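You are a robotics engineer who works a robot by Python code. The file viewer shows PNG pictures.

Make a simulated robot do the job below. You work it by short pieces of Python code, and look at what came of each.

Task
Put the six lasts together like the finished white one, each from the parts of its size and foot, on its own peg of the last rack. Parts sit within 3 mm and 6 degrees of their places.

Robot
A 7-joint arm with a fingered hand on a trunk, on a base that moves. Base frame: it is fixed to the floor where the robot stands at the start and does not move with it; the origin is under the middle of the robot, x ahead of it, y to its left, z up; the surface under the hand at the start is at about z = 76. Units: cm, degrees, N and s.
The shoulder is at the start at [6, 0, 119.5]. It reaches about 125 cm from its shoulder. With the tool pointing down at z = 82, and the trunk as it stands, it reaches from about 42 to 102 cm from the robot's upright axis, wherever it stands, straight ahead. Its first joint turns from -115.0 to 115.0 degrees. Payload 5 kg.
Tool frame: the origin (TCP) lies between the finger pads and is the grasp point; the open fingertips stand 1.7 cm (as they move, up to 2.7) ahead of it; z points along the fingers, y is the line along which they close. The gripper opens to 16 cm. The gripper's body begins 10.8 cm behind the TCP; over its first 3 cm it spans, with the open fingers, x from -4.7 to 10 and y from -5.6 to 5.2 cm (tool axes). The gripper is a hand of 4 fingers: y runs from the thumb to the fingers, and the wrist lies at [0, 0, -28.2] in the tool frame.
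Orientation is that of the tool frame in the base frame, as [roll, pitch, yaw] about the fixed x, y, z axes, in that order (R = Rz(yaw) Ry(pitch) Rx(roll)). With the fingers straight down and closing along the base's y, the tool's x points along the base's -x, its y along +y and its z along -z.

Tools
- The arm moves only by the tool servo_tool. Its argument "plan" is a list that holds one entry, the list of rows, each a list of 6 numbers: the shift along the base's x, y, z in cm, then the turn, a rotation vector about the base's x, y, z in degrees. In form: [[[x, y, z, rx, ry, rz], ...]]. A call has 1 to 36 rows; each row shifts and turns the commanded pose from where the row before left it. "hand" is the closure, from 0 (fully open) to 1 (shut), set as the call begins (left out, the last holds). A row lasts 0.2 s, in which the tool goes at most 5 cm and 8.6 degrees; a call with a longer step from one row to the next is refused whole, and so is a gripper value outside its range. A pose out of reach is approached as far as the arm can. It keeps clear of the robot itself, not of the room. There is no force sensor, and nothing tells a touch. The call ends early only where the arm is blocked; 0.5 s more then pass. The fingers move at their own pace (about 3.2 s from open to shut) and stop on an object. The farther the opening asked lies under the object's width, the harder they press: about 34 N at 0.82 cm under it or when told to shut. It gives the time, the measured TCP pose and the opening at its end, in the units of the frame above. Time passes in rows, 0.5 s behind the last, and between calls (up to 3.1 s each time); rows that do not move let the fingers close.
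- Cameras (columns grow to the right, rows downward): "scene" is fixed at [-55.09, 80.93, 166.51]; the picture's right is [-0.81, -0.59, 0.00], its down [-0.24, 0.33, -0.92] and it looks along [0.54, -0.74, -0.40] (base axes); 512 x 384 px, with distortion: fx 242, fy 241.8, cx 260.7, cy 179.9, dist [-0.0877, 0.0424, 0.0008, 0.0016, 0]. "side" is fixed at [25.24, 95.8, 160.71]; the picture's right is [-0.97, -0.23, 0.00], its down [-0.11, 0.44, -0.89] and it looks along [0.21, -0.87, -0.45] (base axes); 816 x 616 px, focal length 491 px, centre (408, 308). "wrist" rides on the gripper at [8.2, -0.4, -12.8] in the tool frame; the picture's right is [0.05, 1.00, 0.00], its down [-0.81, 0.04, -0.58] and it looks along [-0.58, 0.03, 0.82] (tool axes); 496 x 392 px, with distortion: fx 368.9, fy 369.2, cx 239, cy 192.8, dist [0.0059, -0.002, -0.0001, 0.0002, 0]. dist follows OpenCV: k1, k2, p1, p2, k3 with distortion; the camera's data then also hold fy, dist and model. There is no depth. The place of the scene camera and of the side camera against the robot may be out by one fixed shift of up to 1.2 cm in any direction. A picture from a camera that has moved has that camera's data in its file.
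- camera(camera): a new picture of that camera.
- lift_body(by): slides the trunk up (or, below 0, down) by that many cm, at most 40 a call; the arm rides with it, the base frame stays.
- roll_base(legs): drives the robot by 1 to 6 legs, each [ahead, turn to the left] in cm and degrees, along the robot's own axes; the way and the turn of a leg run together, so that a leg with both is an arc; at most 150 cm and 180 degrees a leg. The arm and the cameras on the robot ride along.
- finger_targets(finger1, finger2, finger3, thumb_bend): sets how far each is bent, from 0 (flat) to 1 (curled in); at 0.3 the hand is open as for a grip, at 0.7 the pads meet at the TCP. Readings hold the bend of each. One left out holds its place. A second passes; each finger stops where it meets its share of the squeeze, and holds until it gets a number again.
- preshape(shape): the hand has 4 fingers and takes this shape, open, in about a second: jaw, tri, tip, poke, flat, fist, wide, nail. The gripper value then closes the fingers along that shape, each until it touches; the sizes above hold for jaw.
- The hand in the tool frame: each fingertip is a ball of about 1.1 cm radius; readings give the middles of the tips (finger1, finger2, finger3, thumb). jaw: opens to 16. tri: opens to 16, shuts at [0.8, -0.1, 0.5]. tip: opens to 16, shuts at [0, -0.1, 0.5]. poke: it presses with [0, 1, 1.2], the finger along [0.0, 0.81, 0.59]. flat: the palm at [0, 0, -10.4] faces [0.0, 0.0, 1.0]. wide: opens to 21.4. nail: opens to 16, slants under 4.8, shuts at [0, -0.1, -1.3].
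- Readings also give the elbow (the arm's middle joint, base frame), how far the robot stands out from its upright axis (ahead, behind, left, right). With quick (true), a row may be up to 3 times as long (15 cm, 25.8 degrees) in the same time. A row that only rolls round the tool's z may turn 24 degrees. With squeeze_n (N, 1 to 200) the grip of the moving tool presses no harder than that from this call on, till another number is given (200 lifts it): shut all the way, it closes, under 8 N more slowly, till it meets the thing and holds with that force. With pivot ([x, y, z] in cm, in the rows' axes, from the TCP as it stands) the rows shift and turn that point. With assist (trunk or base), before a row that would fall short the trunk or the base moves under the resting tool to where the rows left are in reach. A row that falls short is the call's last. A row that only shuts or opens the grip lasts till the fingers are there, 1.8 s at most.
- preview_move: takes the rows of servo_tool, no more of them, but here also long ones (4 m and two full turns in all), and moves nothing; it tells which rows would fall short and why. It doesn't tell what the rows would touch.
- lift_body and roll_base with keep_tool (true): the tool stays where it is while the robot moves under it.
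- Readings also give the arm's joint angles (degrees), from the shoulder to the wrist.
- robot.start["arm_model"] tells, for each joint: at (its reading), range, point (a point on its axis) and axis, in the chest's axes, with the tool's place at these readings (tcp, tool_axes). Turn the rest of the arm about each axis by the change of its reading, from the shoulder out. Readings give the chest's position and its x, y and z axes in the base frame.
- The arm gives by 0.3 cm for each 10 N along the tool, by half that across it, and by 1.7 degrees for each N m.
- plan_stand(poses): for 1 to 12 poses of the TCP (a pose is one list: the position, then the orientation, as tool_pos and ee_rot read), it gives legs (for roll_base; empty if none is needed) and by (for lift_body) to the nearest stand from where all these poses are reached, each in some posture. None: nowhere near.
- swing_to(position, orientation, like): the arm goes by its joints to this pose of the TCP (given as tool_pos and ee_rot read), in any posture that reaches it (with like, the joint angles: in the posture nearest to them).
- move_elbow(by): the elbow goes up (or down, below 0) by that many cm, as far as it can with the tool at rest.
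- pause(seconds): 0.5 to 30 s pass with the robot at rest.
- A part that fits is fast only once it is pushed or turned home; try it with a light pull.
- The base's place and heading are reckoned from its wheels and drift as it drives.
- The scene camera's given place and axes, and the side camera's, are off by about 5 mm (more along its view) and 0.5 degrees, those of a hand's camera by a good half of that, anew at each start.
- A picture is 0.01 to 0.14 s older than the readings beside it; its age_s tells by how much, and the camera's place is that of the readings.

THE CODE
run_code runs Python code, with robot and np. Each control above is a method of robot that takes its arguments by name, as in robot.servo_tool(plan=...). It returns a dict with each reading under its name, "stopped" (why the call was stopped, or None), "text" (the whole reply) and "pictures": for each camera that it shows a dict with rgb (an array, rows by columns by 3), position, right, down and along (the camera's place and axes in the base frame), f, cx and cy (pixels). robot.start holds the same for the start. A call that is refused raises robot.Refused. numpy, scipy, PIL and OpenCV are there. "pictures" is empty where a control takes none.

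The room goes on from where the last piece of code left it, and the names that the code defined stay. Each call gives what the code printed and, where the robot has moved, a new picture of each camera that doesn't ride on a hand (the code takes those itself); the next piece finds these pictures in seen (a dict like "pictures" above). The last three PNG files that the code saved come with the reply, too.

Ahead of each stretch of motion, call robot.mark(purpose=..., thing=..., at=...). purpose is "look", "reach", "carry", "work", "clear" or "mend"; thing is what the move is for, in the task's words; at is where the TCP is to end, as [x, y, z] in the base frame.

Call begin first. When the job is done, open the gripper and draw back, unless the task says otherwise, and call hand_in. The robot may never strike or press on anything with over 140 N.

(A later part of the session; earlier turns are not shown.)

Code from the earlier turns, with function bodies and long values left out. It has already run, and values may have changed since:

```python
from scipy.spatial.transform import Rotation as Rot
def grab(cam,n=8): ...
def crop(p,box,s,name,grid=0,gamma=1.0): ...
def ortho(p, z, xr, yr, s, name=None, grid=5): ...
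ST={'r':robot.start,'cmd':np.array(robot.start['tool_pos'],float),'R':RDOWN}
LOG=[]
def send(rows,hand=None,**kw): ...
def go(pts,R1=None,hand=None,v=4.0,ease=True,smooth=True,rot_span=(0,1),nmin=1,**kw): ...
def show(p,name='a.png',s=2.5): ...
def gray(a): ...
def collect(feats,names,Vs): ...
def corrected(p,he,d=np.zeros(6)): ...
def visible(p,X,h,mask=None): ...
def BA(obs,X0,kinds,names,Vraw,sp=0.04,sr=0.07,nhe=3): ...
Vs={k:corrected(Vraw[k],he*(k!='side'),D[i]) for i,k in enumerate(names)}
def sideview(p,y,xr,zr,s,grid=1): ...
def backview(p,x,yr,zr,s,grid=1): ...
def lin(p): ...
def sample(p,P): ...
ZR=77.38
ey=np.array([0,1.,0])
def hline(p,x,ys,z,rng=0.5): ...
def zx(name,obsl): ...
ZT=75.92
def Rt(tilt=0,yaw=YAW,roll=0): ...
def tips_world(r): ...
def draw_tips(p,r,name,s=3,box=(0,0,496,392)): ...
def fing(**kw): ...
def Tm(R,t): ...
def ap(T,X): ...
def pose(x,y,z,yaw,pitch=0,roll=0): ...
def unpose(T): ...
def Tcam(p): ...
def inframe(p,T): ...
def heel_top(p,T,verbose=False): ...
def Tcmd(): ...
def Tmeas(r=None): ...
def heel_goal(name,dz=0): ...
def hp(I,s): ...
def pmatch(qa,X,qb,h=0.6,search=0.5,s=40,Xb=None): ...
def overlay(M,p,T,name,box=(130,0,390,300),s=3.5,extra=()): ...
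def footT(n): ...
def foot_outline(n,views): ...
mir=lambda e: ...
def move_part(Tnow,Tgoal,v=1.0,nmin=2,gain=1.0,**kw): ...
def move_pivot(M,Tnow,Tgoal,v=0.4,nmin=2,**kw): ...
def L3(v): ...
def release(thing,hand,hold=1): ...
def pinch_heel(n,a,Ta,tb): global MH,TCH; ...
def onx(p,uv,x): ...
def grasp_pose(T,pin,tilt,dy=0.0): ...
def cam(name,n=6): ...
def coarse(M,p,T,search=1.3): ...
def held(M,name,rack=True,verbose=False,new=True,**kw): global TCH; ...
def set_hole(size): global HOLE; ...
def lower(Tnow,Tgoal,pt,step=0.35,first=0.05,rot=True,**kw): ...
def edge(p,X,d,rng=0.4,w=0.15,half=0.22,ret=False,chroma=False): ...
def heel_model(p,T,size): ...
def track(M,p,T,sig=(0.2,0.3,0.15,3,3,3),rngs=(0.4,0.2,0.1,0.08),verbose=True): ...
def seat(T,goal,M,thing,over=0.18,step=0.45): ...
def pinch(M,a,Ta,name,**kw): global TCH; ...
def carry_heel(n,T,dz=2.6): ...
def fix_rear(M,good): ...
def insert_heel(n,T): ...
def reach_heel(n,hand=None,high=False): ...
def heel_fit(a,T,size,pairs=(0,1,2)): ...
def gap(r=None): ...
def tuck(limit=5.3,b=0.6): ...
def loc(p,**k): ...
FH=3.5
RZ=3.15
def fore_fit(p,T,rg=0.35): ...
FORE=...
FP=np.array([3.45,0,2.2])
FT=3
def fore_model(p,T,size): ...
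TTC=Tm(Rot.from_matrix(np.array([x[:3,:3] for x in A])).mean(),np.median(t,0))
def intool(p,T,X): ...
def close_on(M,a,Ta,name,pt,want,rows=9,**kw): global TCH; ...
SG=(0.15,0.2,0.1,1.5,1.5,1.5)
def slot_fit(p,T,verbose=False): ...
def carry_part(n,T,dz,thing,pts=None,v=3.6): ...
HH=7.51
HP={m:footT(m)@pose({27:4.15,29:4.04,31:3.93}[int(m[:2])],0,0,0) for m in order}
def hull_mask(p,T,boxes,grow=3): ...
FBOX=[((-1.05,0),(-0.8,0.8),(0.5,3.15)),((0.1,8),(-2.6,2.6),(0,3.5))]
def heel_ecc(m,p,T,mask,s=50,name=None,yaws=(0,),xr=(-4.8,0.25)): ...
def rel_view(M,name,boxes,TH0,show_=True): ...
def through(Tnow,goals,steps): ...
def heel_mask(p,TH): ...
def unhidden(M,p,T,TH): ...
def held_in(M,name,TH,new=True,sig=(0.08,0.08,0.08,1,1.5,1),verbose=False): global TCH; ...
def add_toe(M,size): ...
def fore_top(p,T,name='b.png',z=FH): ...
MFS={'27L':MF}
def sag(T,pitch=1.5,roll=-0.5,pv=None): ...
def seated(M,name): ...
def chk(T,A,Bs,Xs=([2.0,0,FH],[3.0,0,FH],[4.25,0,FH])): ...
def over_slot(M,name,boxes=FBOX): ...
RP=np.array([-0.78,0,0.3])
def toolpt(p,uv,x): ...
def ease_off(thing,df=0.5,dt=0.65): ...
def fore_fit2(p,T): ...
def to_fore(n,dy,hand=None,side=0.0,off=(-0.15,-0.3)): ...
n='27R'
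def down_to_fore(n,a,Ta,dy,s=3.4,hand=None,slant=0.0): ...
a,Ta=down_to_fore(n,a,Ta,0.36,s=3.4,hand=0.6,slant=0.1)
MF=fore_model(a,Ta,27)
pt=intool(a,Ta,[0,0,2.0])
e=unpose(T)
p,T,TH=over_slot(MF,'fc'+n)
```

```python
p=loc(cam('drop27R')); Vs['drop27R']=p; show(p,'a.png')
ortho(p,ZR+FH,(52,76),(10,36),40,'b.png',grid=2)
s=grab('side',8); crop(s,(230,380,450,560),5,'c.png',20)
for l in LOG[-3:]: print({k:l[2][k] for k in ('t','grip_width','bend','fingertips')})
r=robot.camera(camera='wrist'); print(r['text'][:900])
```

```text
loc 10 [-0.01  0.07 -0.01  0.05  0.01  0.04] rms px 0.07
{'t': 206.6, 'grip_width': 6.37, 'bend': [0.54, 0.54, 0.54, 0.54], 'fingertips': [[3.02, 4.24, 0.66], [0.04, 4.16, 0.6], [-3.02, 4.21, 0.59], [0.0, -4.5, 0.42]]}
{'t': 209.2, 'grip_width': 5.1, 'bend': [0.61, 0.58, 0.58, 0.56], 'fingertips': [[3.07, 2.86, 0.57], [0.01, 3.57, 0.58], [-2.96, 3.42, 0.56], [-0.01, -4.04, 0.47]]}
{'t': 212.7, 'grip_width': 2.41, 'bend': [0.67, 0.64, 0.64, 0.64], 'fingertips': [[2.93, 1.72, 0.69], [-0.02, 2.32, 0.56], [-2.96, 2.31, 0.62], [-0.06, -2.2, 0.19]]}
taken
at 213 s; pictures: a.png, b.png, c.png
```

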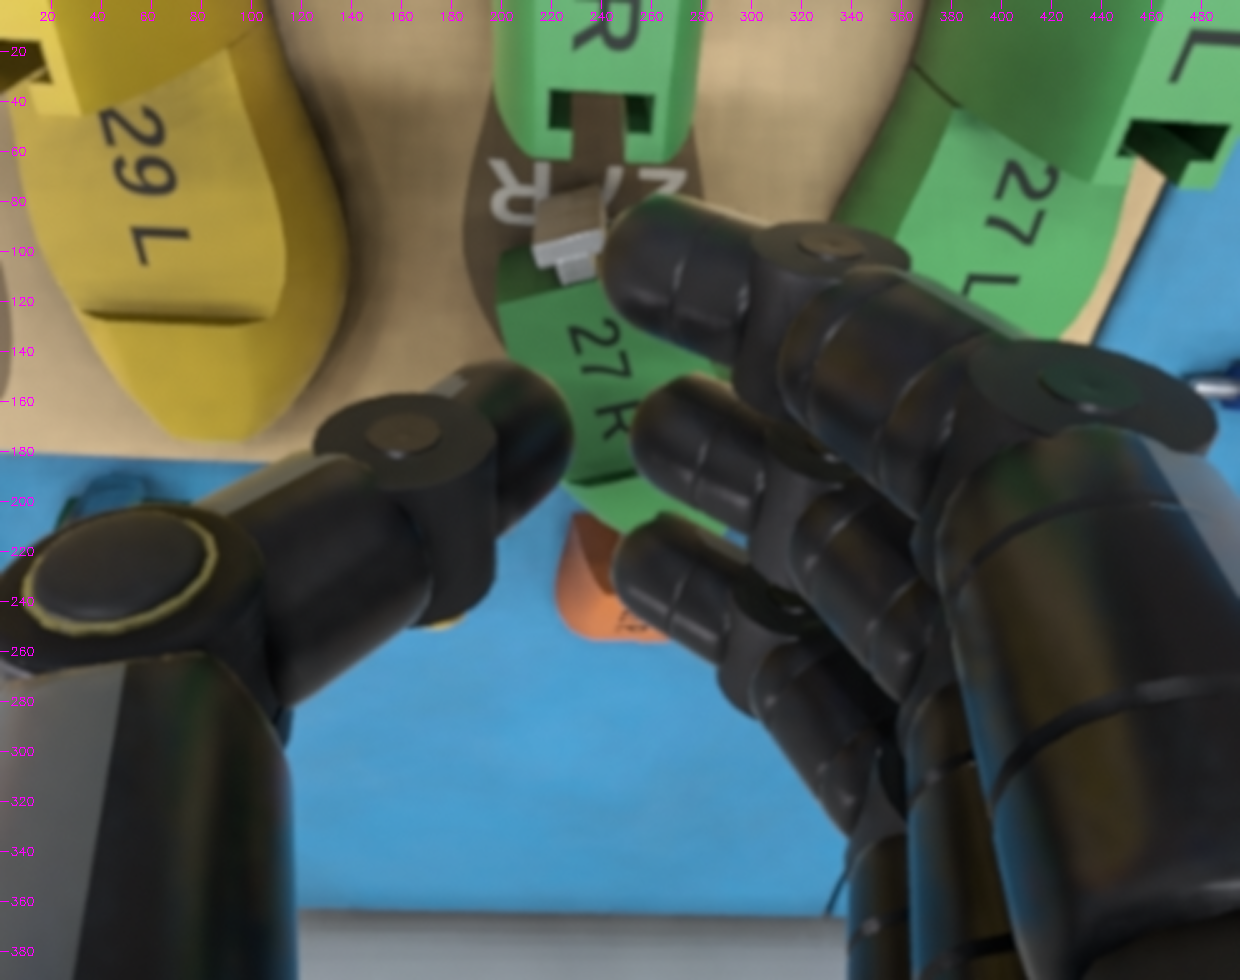

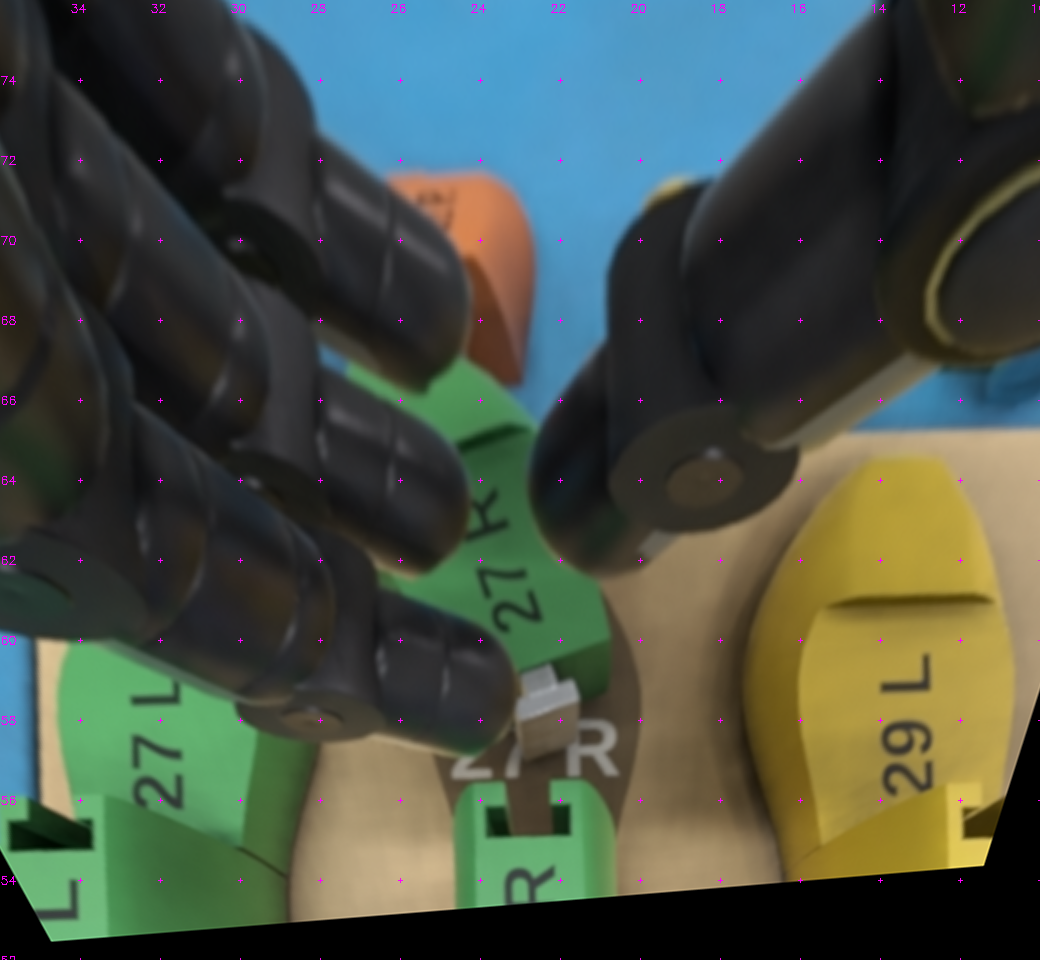

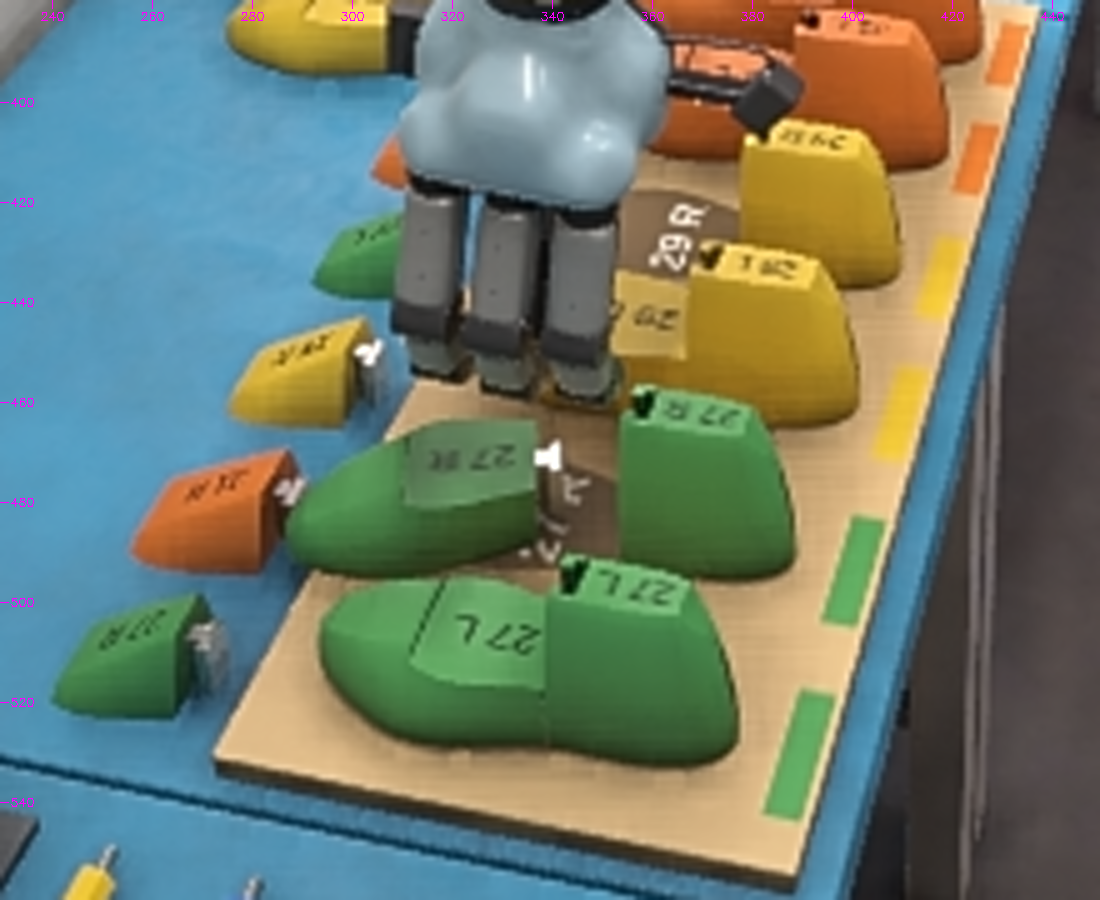

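```python
Td=pose(59.41,22.72,ZR,17.0)
FP2=np.array([3.55,0,1.7])
g,R=grasp_pose(Td,FP2,0.5,0.05); pre=g+[0,0,3.9]; print(g,ST['cmd'])
robot.mark(purpose='mend',thing='forepart 27 R',at=L3(g))
r=go([pre+[-0.6,0,2.0],pre],R,hand=0.59,v=1.6,rot_span=(0,0.85))
a=loc(cam('pre27R2')); Vs['pre27R2']=a; Ta,w=fore_fit2(a,Td); print(unpose(Ta),w,r['fingertips'],intool(a,Ta,FP2))
ortho(inframe(a,Ta),FH,(-3,11),(-7,10),65,'c.png',grid=1); show(a,'a.png')
```

```text
[62.79 23.8  79.68] [58.18 22.96 88.14]
t 215.4 pos [62.9, 23.84, 83.51] err [ 0.11  0.04 -0.07] rerr [-0.1  -0.03  0.2 ] w 6.47 bend [0.54, 0.54, 0.54, 0.54]  
loc 12 [-0.07  0.   -0.04 -0.02  0.06  0.05] rms px 0.14
[59.43 22.63 77.38 19.71  0.    0.  ] 1.5861753225156936 [[2.99, 4.29, 0.65], [0.02, 4.25, 0.64], [-3.07, 4.25, 0.61], [-0.01, -4.48, 0.42]] [0.19 0.15 4.28]
at 215 s; pictures: scene, side, c.png, a.png
```

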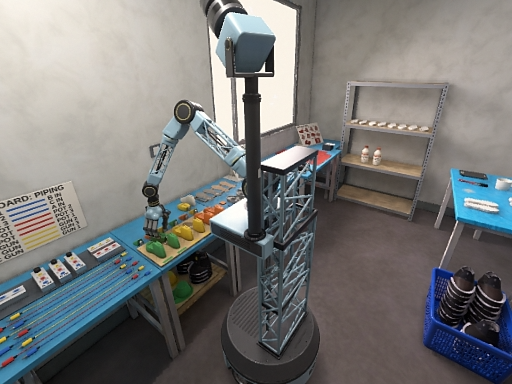

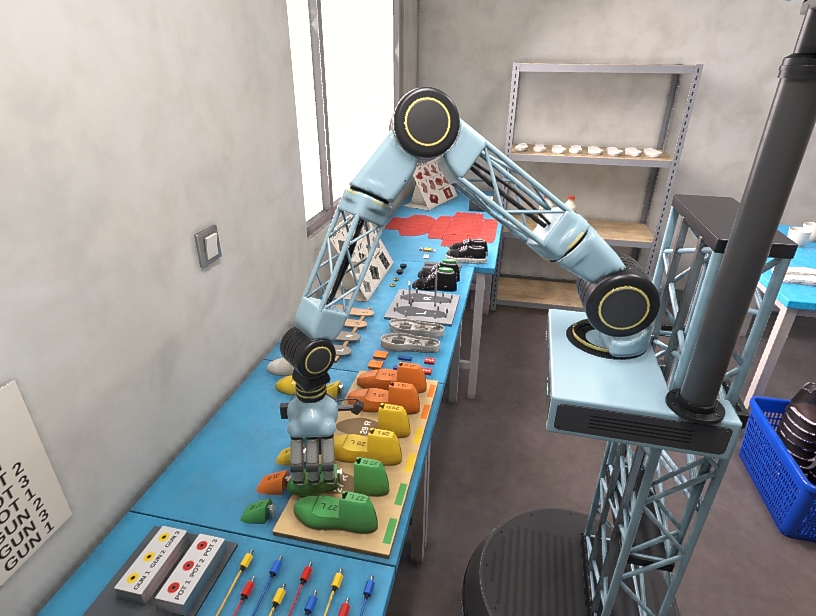

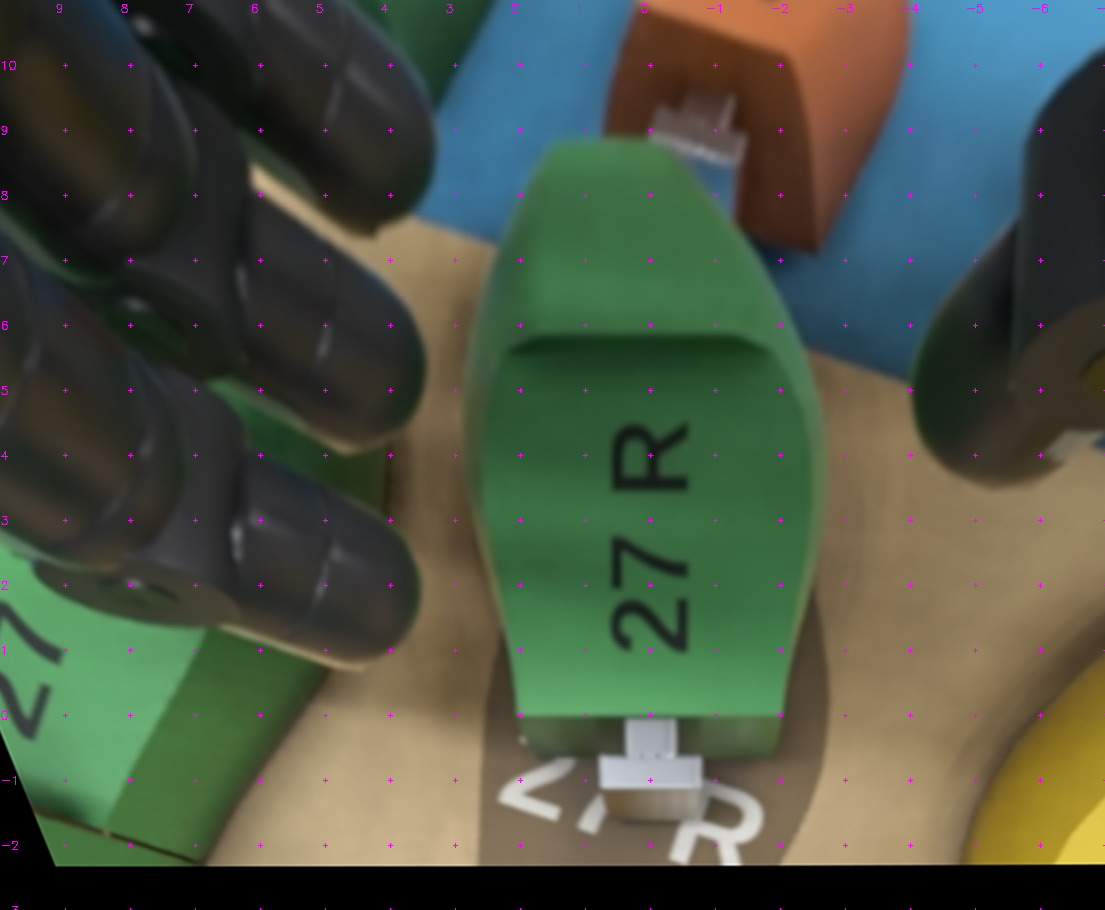

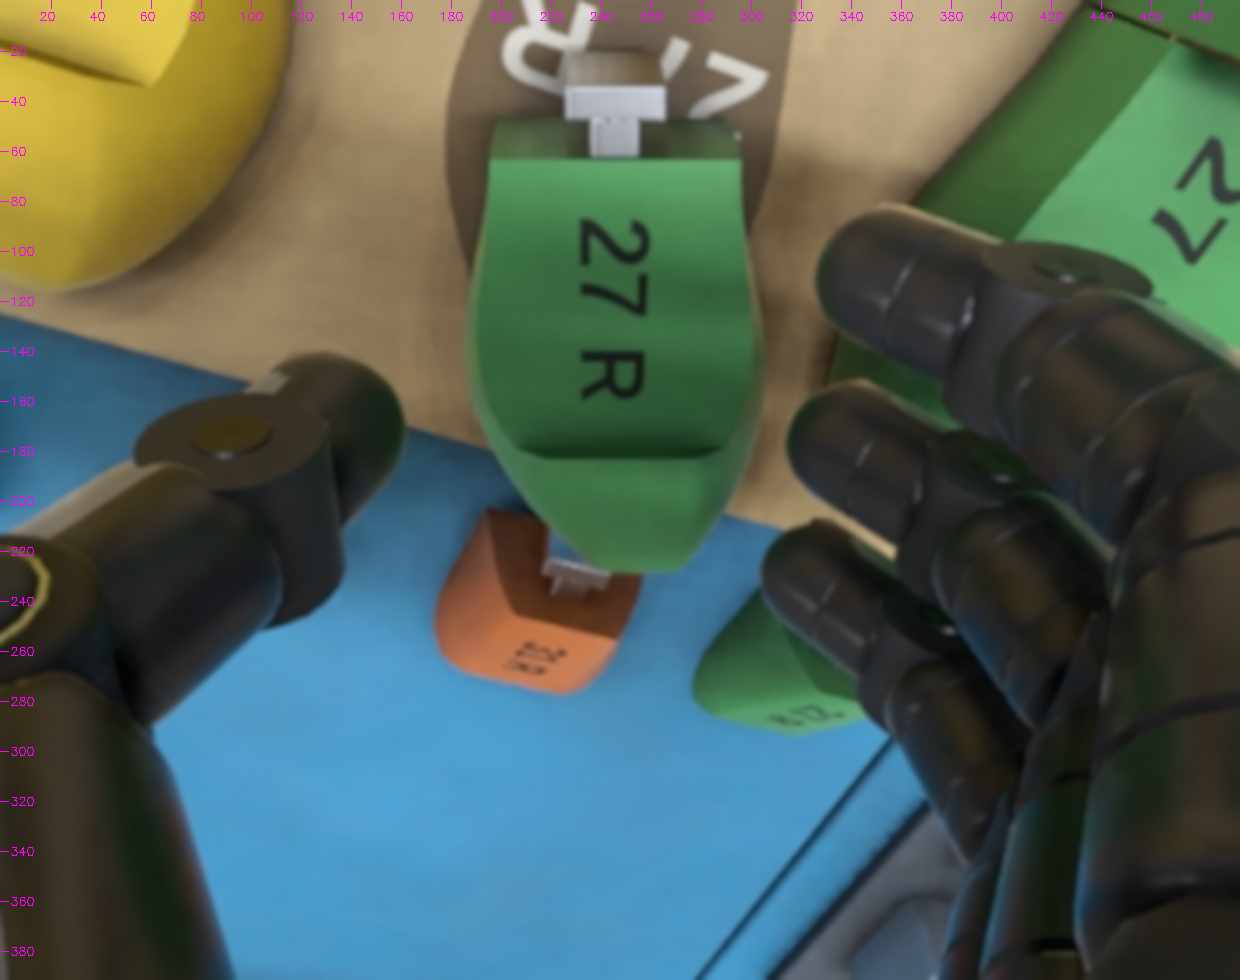

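```python
def down_to_fore(n,a,Ta,dy,s=3.4,hand=None,slant=0.0,z=1.7,tilt=0.5,tag='fa'):
    Tt=Tcam(a)@np.linalg.inv(TTC)   # the tool, as the picture has it
    g,R=grasp_pose(Ta,np.array([s,0,z]),tilt,dy); d=g-Tt[:3,3]; d[2]=g[2]-ST['cmd'][2]
    d[:2]+=0.4*(np.array(ST['r']['tool_pos'])-ST['cmd']-[0.13,0.03,0])[:2]; print(d)
    rv=(R*ST['R'].inv()).as_rotvec(degrees=True); h=d[2]+0.3; sl=Ta[:3,1]*slant
    r=send([[d[0],d[1],-0.3,*rv]]+[[sl[0]*k,sl[1]*k,h*f,0,0,0] for f,k in ((0.15,0),(0.25,0),(0.25,0.2),(0.22,0.5),(0.13,0.3))],hand=hand); print(r['fingertips'])
    a=cam(tag+n); T,w=fore_fit2(a,Ta@pose(0,slant*0.5,0,0)); print(unpose(T),w,'in tool',intool(a,T,[s,0,z]))
    return a,T
a,Ta=down_to_fore(n,a,Ta,-0.08,s=3.5,tag='fa2')
FP=np.array([3.5,0,1.7])
MF=fore_model(a,Ta,27); add_toe(MF,27); MFS[n]=MF
overlay(MF,a,Ta,'a.png',box=(0,0,496,392),s=2.5);
```

```text
[-0.23  0.01 -3.9 ]
t 217.0 pos [62.83, 23.88, 79.42] err [ 0.28  0.07 -0.26] rerr [ 0.19  0.07 -0.  ] w 6.47 bend [0.54, 0.54, 0.54, 0.54]  
[[2.99, 4.29, 0.65], [0.02, 4.25, 0.64], [-3.07, 4.25, 0.61], [-0.01, -4.48, 0.42]]
[59.38 22.64 77.38 19.91  0.    0.  ] 1.5813433234300096 in tool [0.07 0.05 0.28]
at 217 s; pictures: scene, side, a.png
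```

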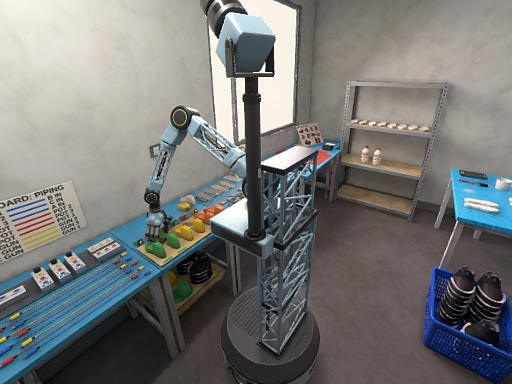

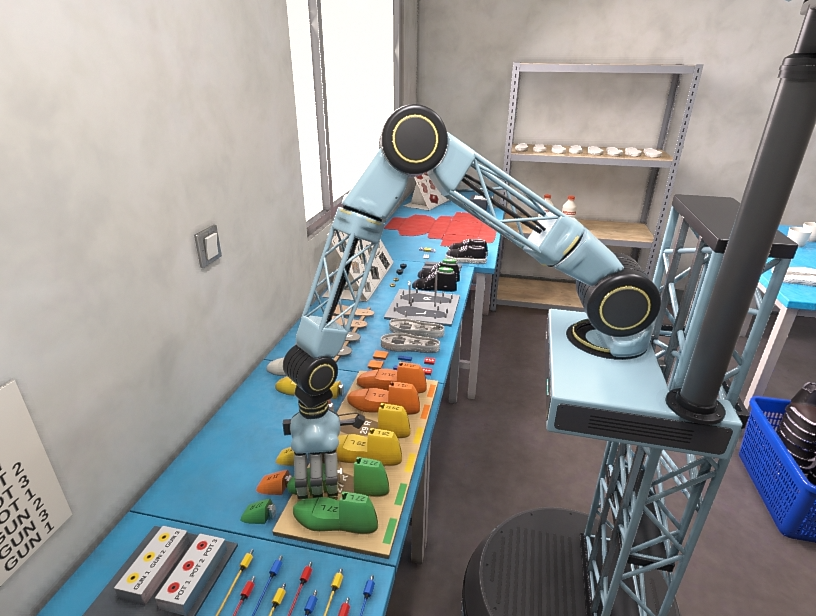

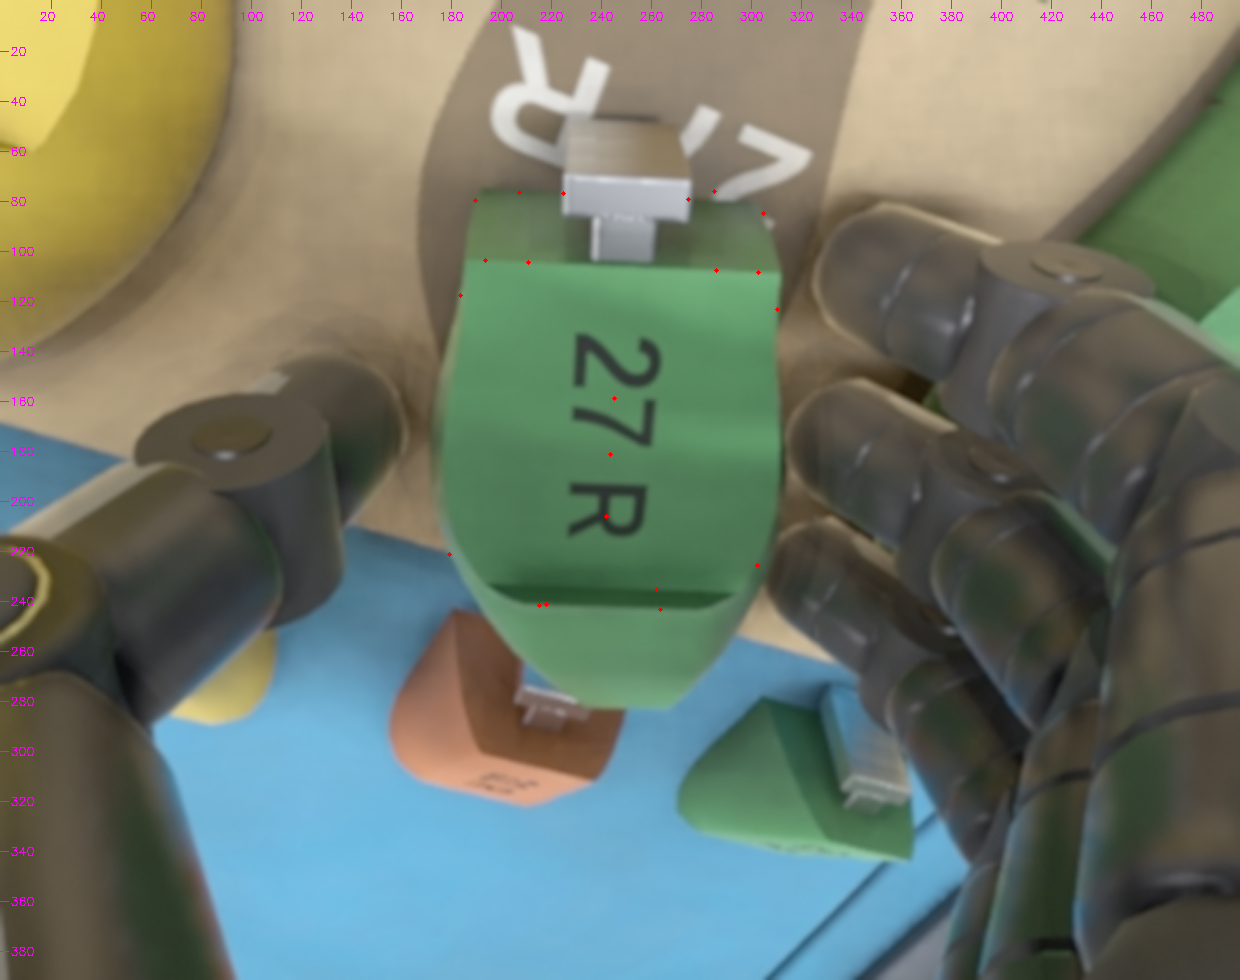

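```python
a=loc(a); Vs['fa227R']=a; Ta,w=fore_fit2(a,Ta); print(unpose(Ta),w,intool(a,Ta,FP))
a0=Vs['fa27R']; T0,w=fore_fit2(a0,pose(78.52,-0.59,ZT,1.28))
MF=fore_model(a0,T0,27); add_toe(MF,27); MFS[n]=MF
TCH=np.linalg.inv(Tcam(a))@Ta
p,T=held(MF,'fa227R',new=False,sig=SG); print(MF['fit'])
pt=intool(a,T,[0,0,2.0]); print(pt)
p,T=close_on(MF,a,T,'fb2'+n,[0,0,2.0],[pt[0],pt[1],0],squeeze_n=34); print(MF['fit'])
overlay(MF,p,T,'a.png');
```

```text
loc 11 [ 0.   -0.1   0.08  0.01 -0.01 -0.  ] rms px 0.19
[59.42 22.56 77.38 19.9   0.    0.  ] 1.5928691101645835 [0.03 0.05 0.37]
part [59.42 22.56 77.36 19.94  0.14  0.06] in-hand change [ 0.   -0.   -0.03] [0.04 0.14 0.06]
(3, 0.5555760683862795)
[3.53 0.04 0.06]
centre [0. 0. 0.]
t 219.6 pos [62.82, 23.84, 79.46] err [ 0.27  0.03 -0.22] rerr [ 0.03 -0.09  0.19] w 5.35 bend [0.6, 0.56, 0.55, 0.56]  
[[3.05, 3.1, 0.58], [0.05, 3.97, 0.6], [-3.0, 4.02, 0.58], [0.0, -3.93, 0.26]]
part [59.57 22.38 77.27 21.26 -0.13 -0.32] in-hand change [ 0.08 -0.15  0.07] [ 1.28 -0.08 -0.32]
(3, 0.32391977551896556)
at 220 s; pictures: scene, side, a.png
```

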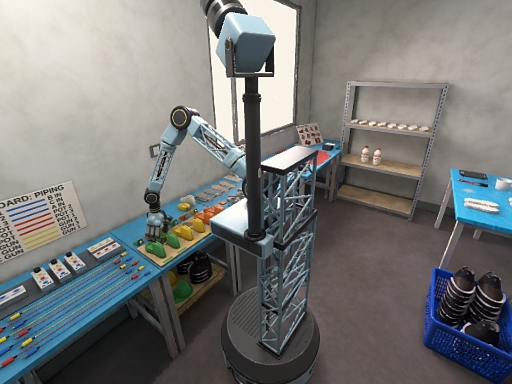

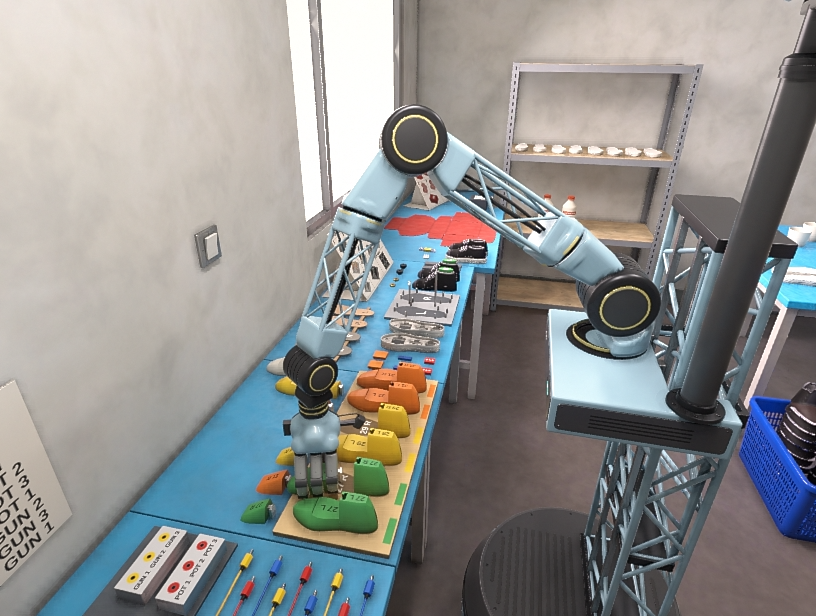

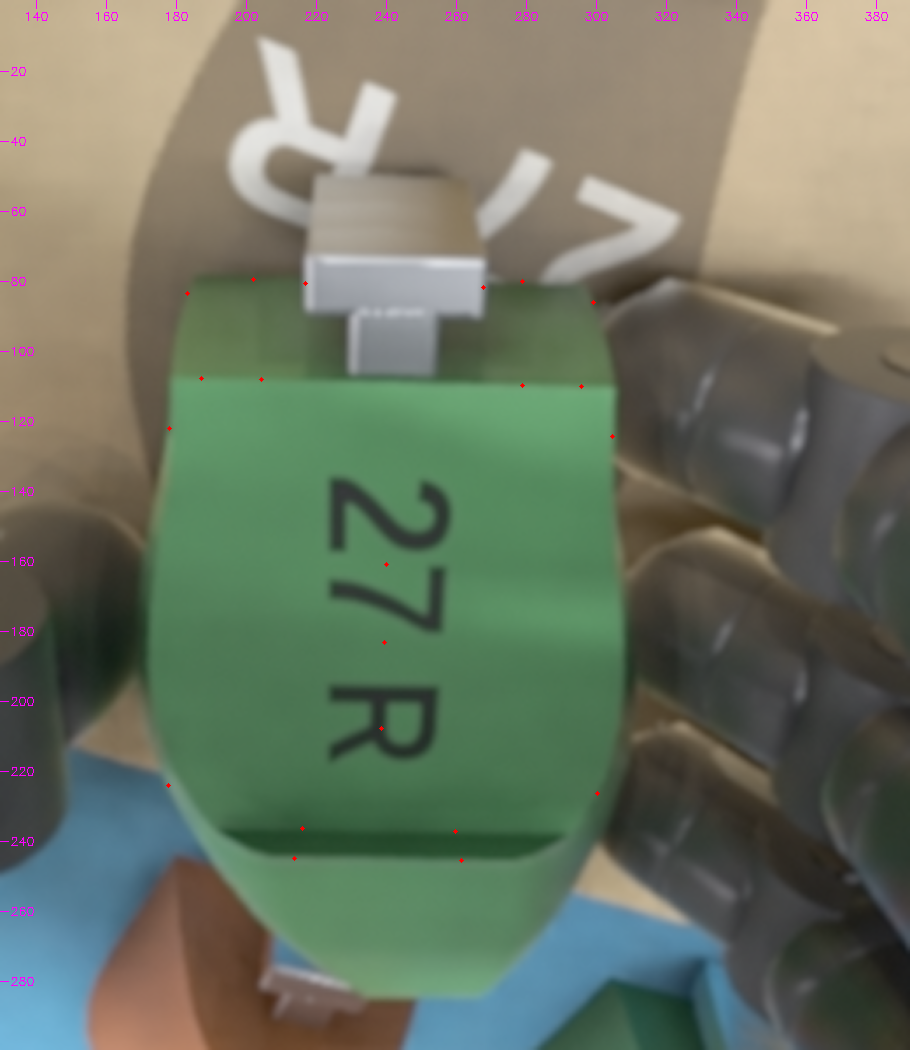

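```python
robot.mark(purpose='mend',thing='forepart 27 R',at=L3(ST['cmd']+[0,0,2.2]))
r=send([[0,0,0.3,0,0,0],[0,0,0.6,0,0,0],[0,0,0.8,0,0,0],[0,0,0.5,0,0,0]]); print(r['fingertips'])
p,T=held(MF,'fb3'+n,rack=False,sig=SG); print(MF['fit'])
import time
for k in range(3):
    p,T=held(MF,'fb4'+n,rack=False,sig=SG)
overlay(MF,p,T,'a.png');
```

```text
t 220.9 pos [62.8, 23.7, 81.65] err [ 0.25 -0.11 -0.23] rerr [0.   0.   0.19] w 5.34 bend [0.6, 0.56, 0.55, 0.56]  
[[3.05, 3.1, 0.58], [0.05, 3.97, 0.6], [-3.0, 4.02, 0.58], [0.0, -3.93, 0.26]]
part [59.54 22.44 79.71 21.35  0.27  0.14] in-hand change [-0.    0.02 -0.01] [0.2  0.27 0.51]
(3, 0.34495796642472687)
part [59.54 22.43 79.71 21.34  0.27  0.09] in-hand change [ 0. -0. -0.] [-0.01 -0.   -0.05]
part [59.54 22.44 79.71 21.34  0.27  0.11] in-hand change [-0.  0.  0.] [ 0.   -0.    0.02]
part [59.54 22.44 79.71 21.34  0.26  0.11] in-hand change [-0. -0.  0.] [-0.   -0.01 -0.01]
at 221 s; pictures: scene, side, a.png
```

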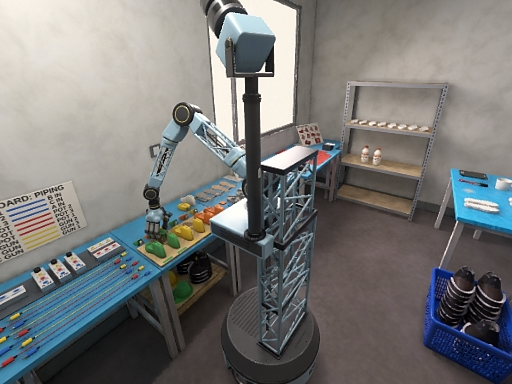

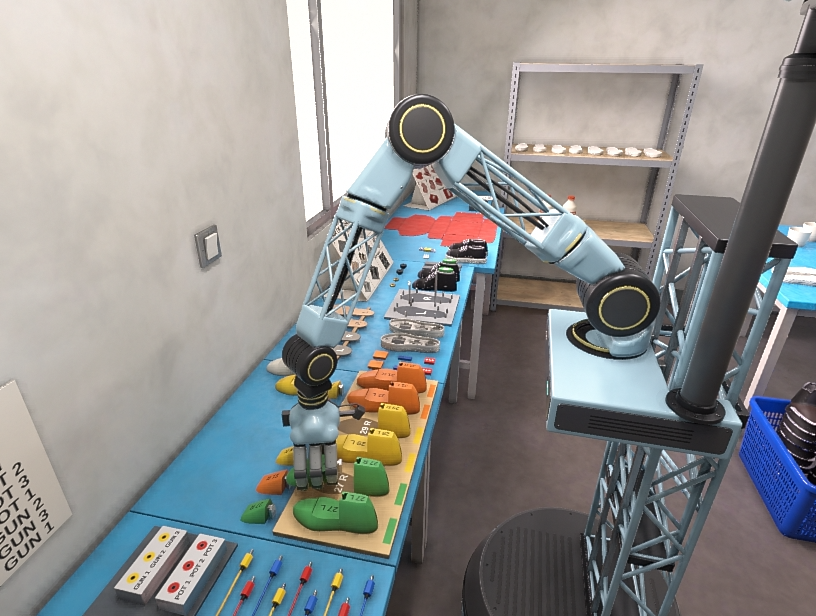

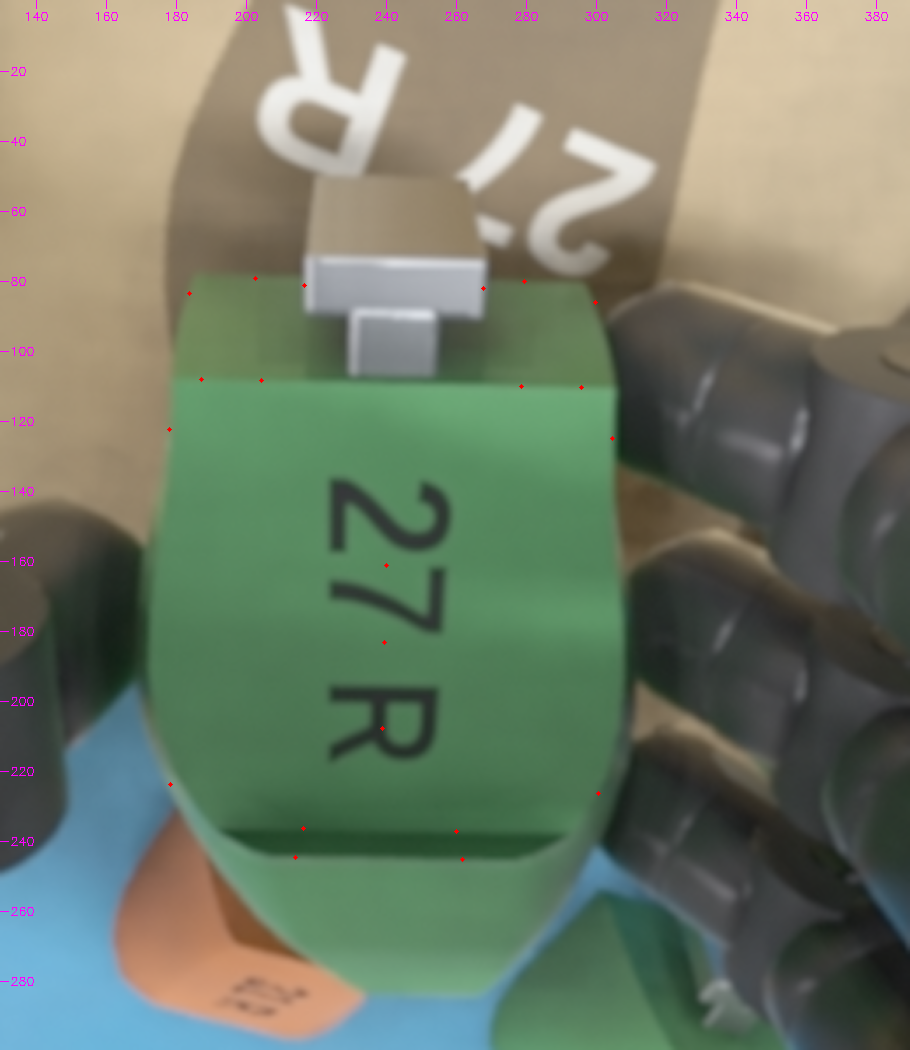

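```python
G=HP[n]@pose(0.05,0,HH+0.55,0)@np.linalg.inv(T)@Tcmd(); c=ST['cmd'].copy(); g=G[:3,3]; print(g)
robot.mark(purpose='carry',thing='forepart 27 R',at=L3(g-[0,0,HH+0.55]))
r=go([c+[0,-0.1,3.0],g+[3.0,0.3,0.9],g+[0.4,0,0.6],g],Rot.from_matrix(G[:3,:3]),v=1.8,rot_span=(0.15,0.75)); print(r['fingertips'])
p,T,TH=over_slot(MF,'fc2'+n)
```

```text
[58.21 22.9  87.62]
t 223.3 pos [58.52, 22.78, 87.51] err [ 0.31 -0.12 -0.11] rerr [ 0.1  -0.04  0.06] w 5.34 bend [0.6, 0.56, 0.55, 0.56]  
[[3.05, 3.1, 0.58], [0.05, 3.97, 0.6], [-3.0, 4.02, 0.58], [0.0, -3.93, 0.26]]
loc 6 [ 0.01  0.04  0.09  0.04 -0.03  0.05] rms px 0.13
part [54.89 22.57 85.51  1.08  0.32 -0.49] in-hand change [-0.04 -0.02  0.04] [-0.2   0.39 -0.56]
part [54.88 22.57 85.51  1.08  0.32 -0.49] in-hand change [-0. -0.  0.] [-0.  0. -0.]
(3, 0.577089196944801)
heel 27R vs nominal [0.12 0.03 0.79] ncc 0.95 area 3.0
rel [-0.12 -0.09  8.13 -0.88  0.32 -0.49]
at 223 s; pictures: scene, side, b.png
```

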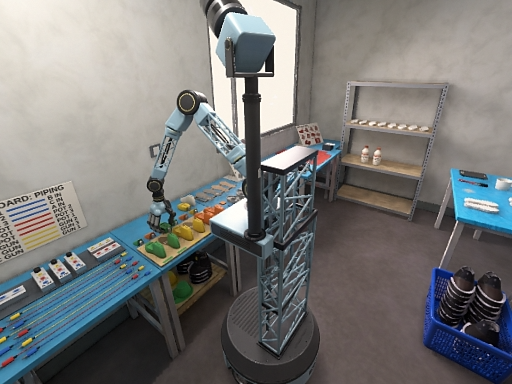

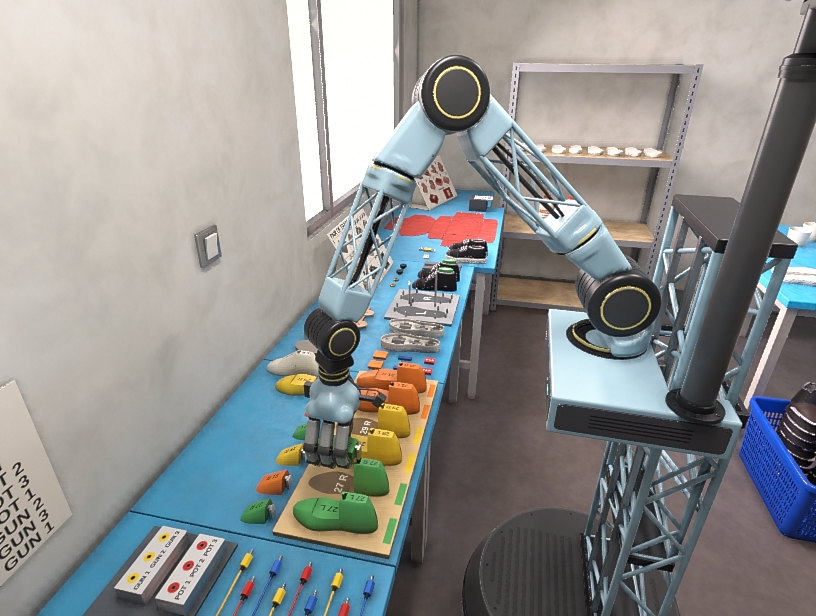

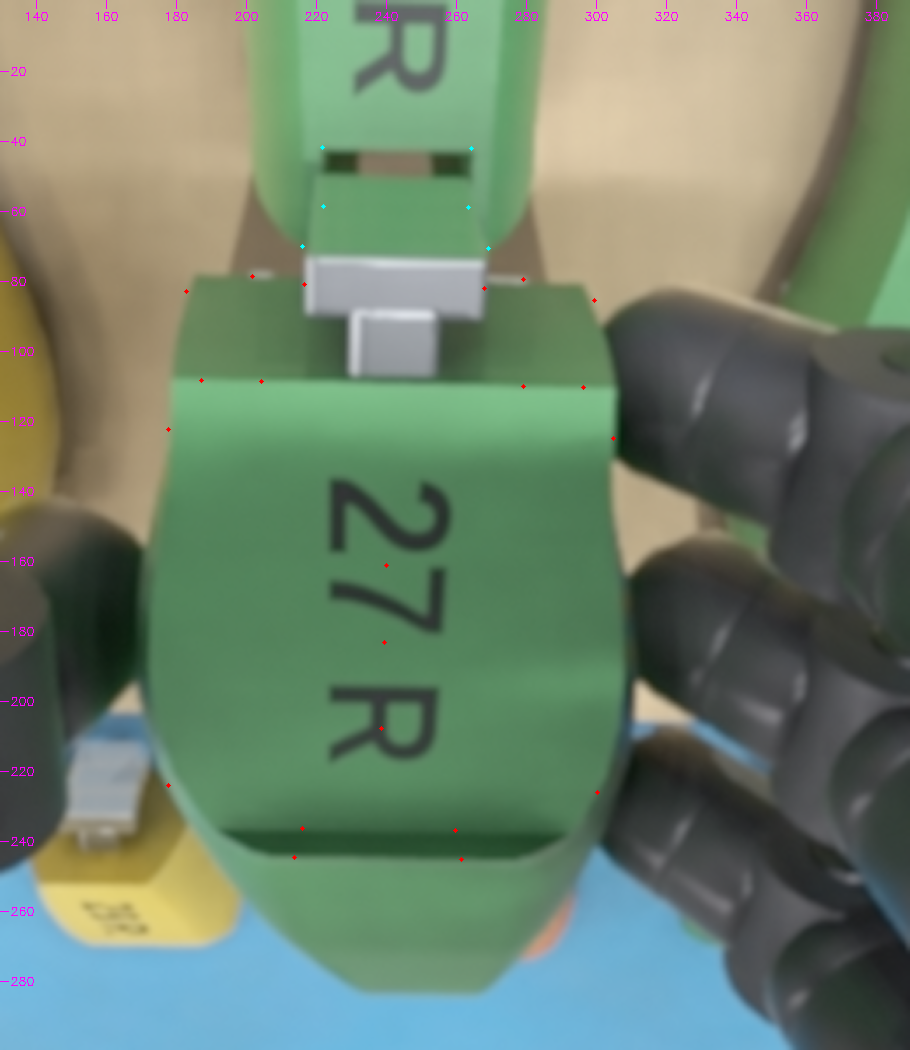

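```python
robot.mark(purpose='work',thing='forepart 27 R',at=L3(ST['cmd']-[0,0,HH+0.6]))
TH=TH@pose(-0.8,0,0,-0.4)@pose(0.8,0,0,0)
move_part(T,TH@pose(0.04,0.0,HH+0.05,0),v=0.5)
p,T,TH,e=rel_view(MF,'fd'+n,FBOX,TH)
if abs(e[0]-0.04)<0.12 and abs(e[1])<0.15:
    lower(T,TH@pose(0.04,0.0,HH-1.1,0),RP,step=0.3,rot=False)
    p,T,TH,e=rel_view(MF,'fe'+n,FBOX,TH)
```

```text
t 224.1 pos [58.46, 22.93, 87.12] err [ 0.11 -0.06  0.05] rerr [-0.1  -0.13  0.09] w 5.34 bend [0.6, 0.56, 0.55, 0.56]  
loc 5 [ 0.03 -0.02  0.07 -0.05 -0.06  0.05] rms px 0.10
part [54.98 22.78 84.97  1.52 -0.22 -0.14] in-hand change [ 0.02  0.   -0.02] [-0.01 -0.18  0.08]
heel 27R vs nominal [0.1  0.04 1.05] ncc 0.94 area 3.0
rel [ 0.01  0.1   7.59 -0.7  -0.22 -0.14] fit (3, 0.43052030423652815)
shift [ 0.04 -0.11 -1.18] turn [0. 0. 0.]
t 225.4 pos [58.48, 22.86, 85.67] err [ 0.09 -0.02 -0.22] rerr [-0.1  -0.03  0.09] w 5.34 bend [0.6, 0.56, 0.55, 0.56]  
loc: few 2
part [54.99 22.52 83.52  1.72 -0.37  0.06] in-hand change [ 0.03  0.01 -0.03] [ 0.17 -0.16  0.15]
heel 27R vs nominal [ 0.02 -0.1   0.27] ncc 0.97 area 3.0
rel [ 0.09 -0.01  6.14  0.28 -0.37  0.06] fit (3, 0.39201723945073175)
at 225 s; pictures: scene, side, b.png
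```

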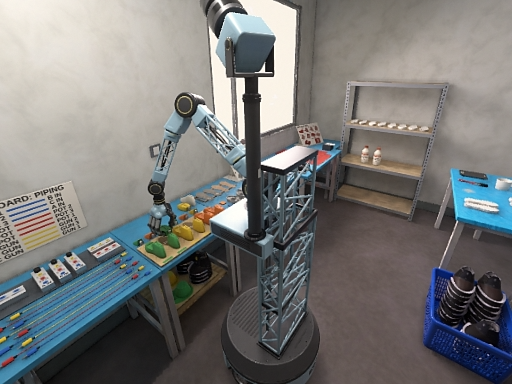

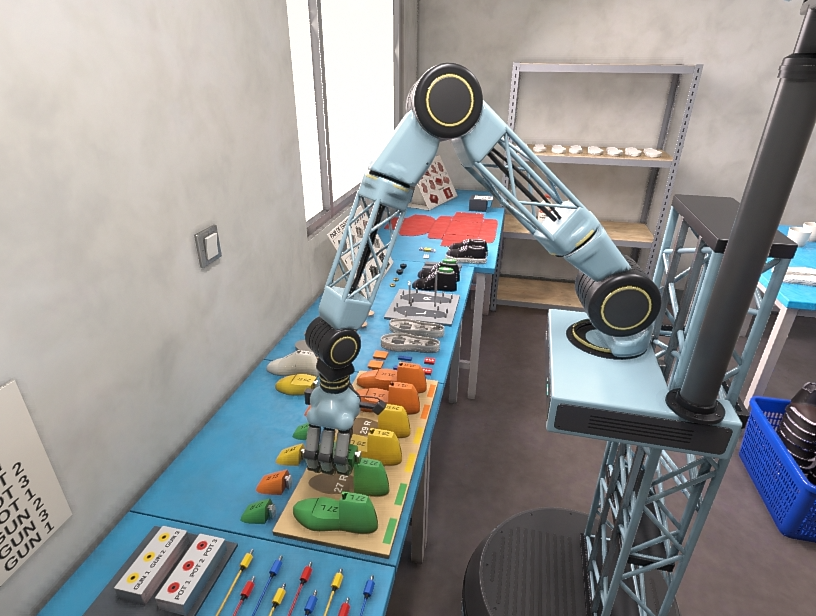

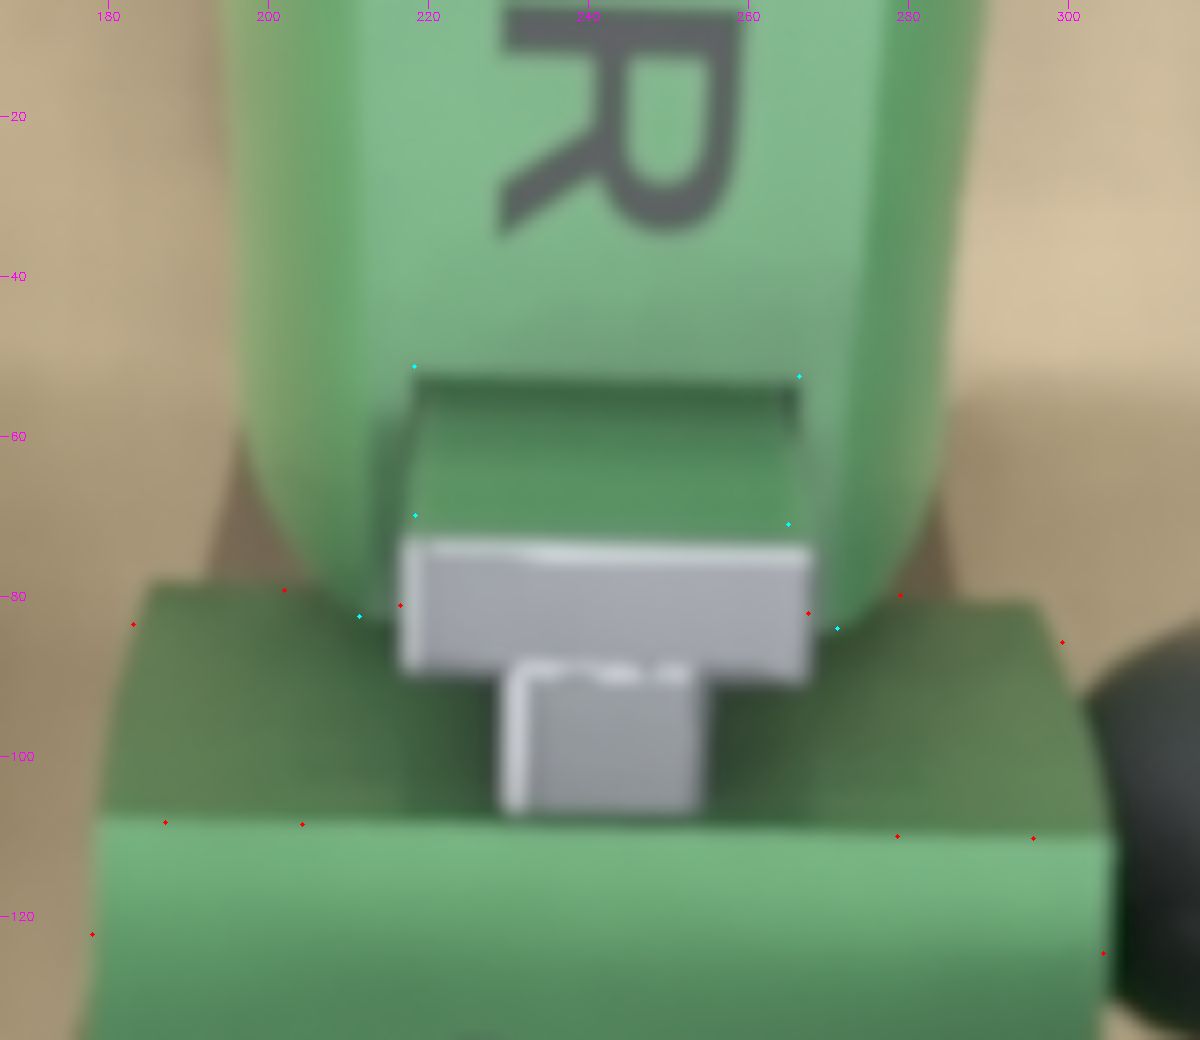

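```python
Te=T.copy(); Te[:3,3]=[55.0,22.62,83.70]; print(unpose(np.linalg.inv(HP[n])@Te))
through(Te,[HP[n]@pose(.13,0.0,4.6,0),HP[n]@pose(.12,0.0,0.6,0),HP[n]@pose(.12,0.0,-0.15,0)],[3,6,3])
p,TH=seated(MF,'ff'+n); show(p,'a.png'); print(ST['r']['fingertips'])
```

```text
[ 0.13 -0.02  6.32  0.55 -0.37  0.06]
t 228.2 pos [58.48, 22.9, 79.47] err [0.08 0.03 0.07] rerr [ 0.07 -0.19  0.35] w 5.38 bend [0.6, 0.56, 0.55, 0.56]  
loc 8 [ 0.01 -0.09 -0.05 -0.04  0.01 -0.05] rms px 0.11
heel 27R vs nominal [ 0.21 -0.13  0.53] ncc 0.94 area 6.0
part by hand [ 0.16  0.05 -0.2  -0.35 -0.1   0.14]
[[3.05, 3.1, 0.58], [0.05, 3.97, 0.6], [-3.0, 4.02, 0.58], [0.0, -3.93, 0.26]]
at 228 s; pictures: scene, side, b.png, a.png
```

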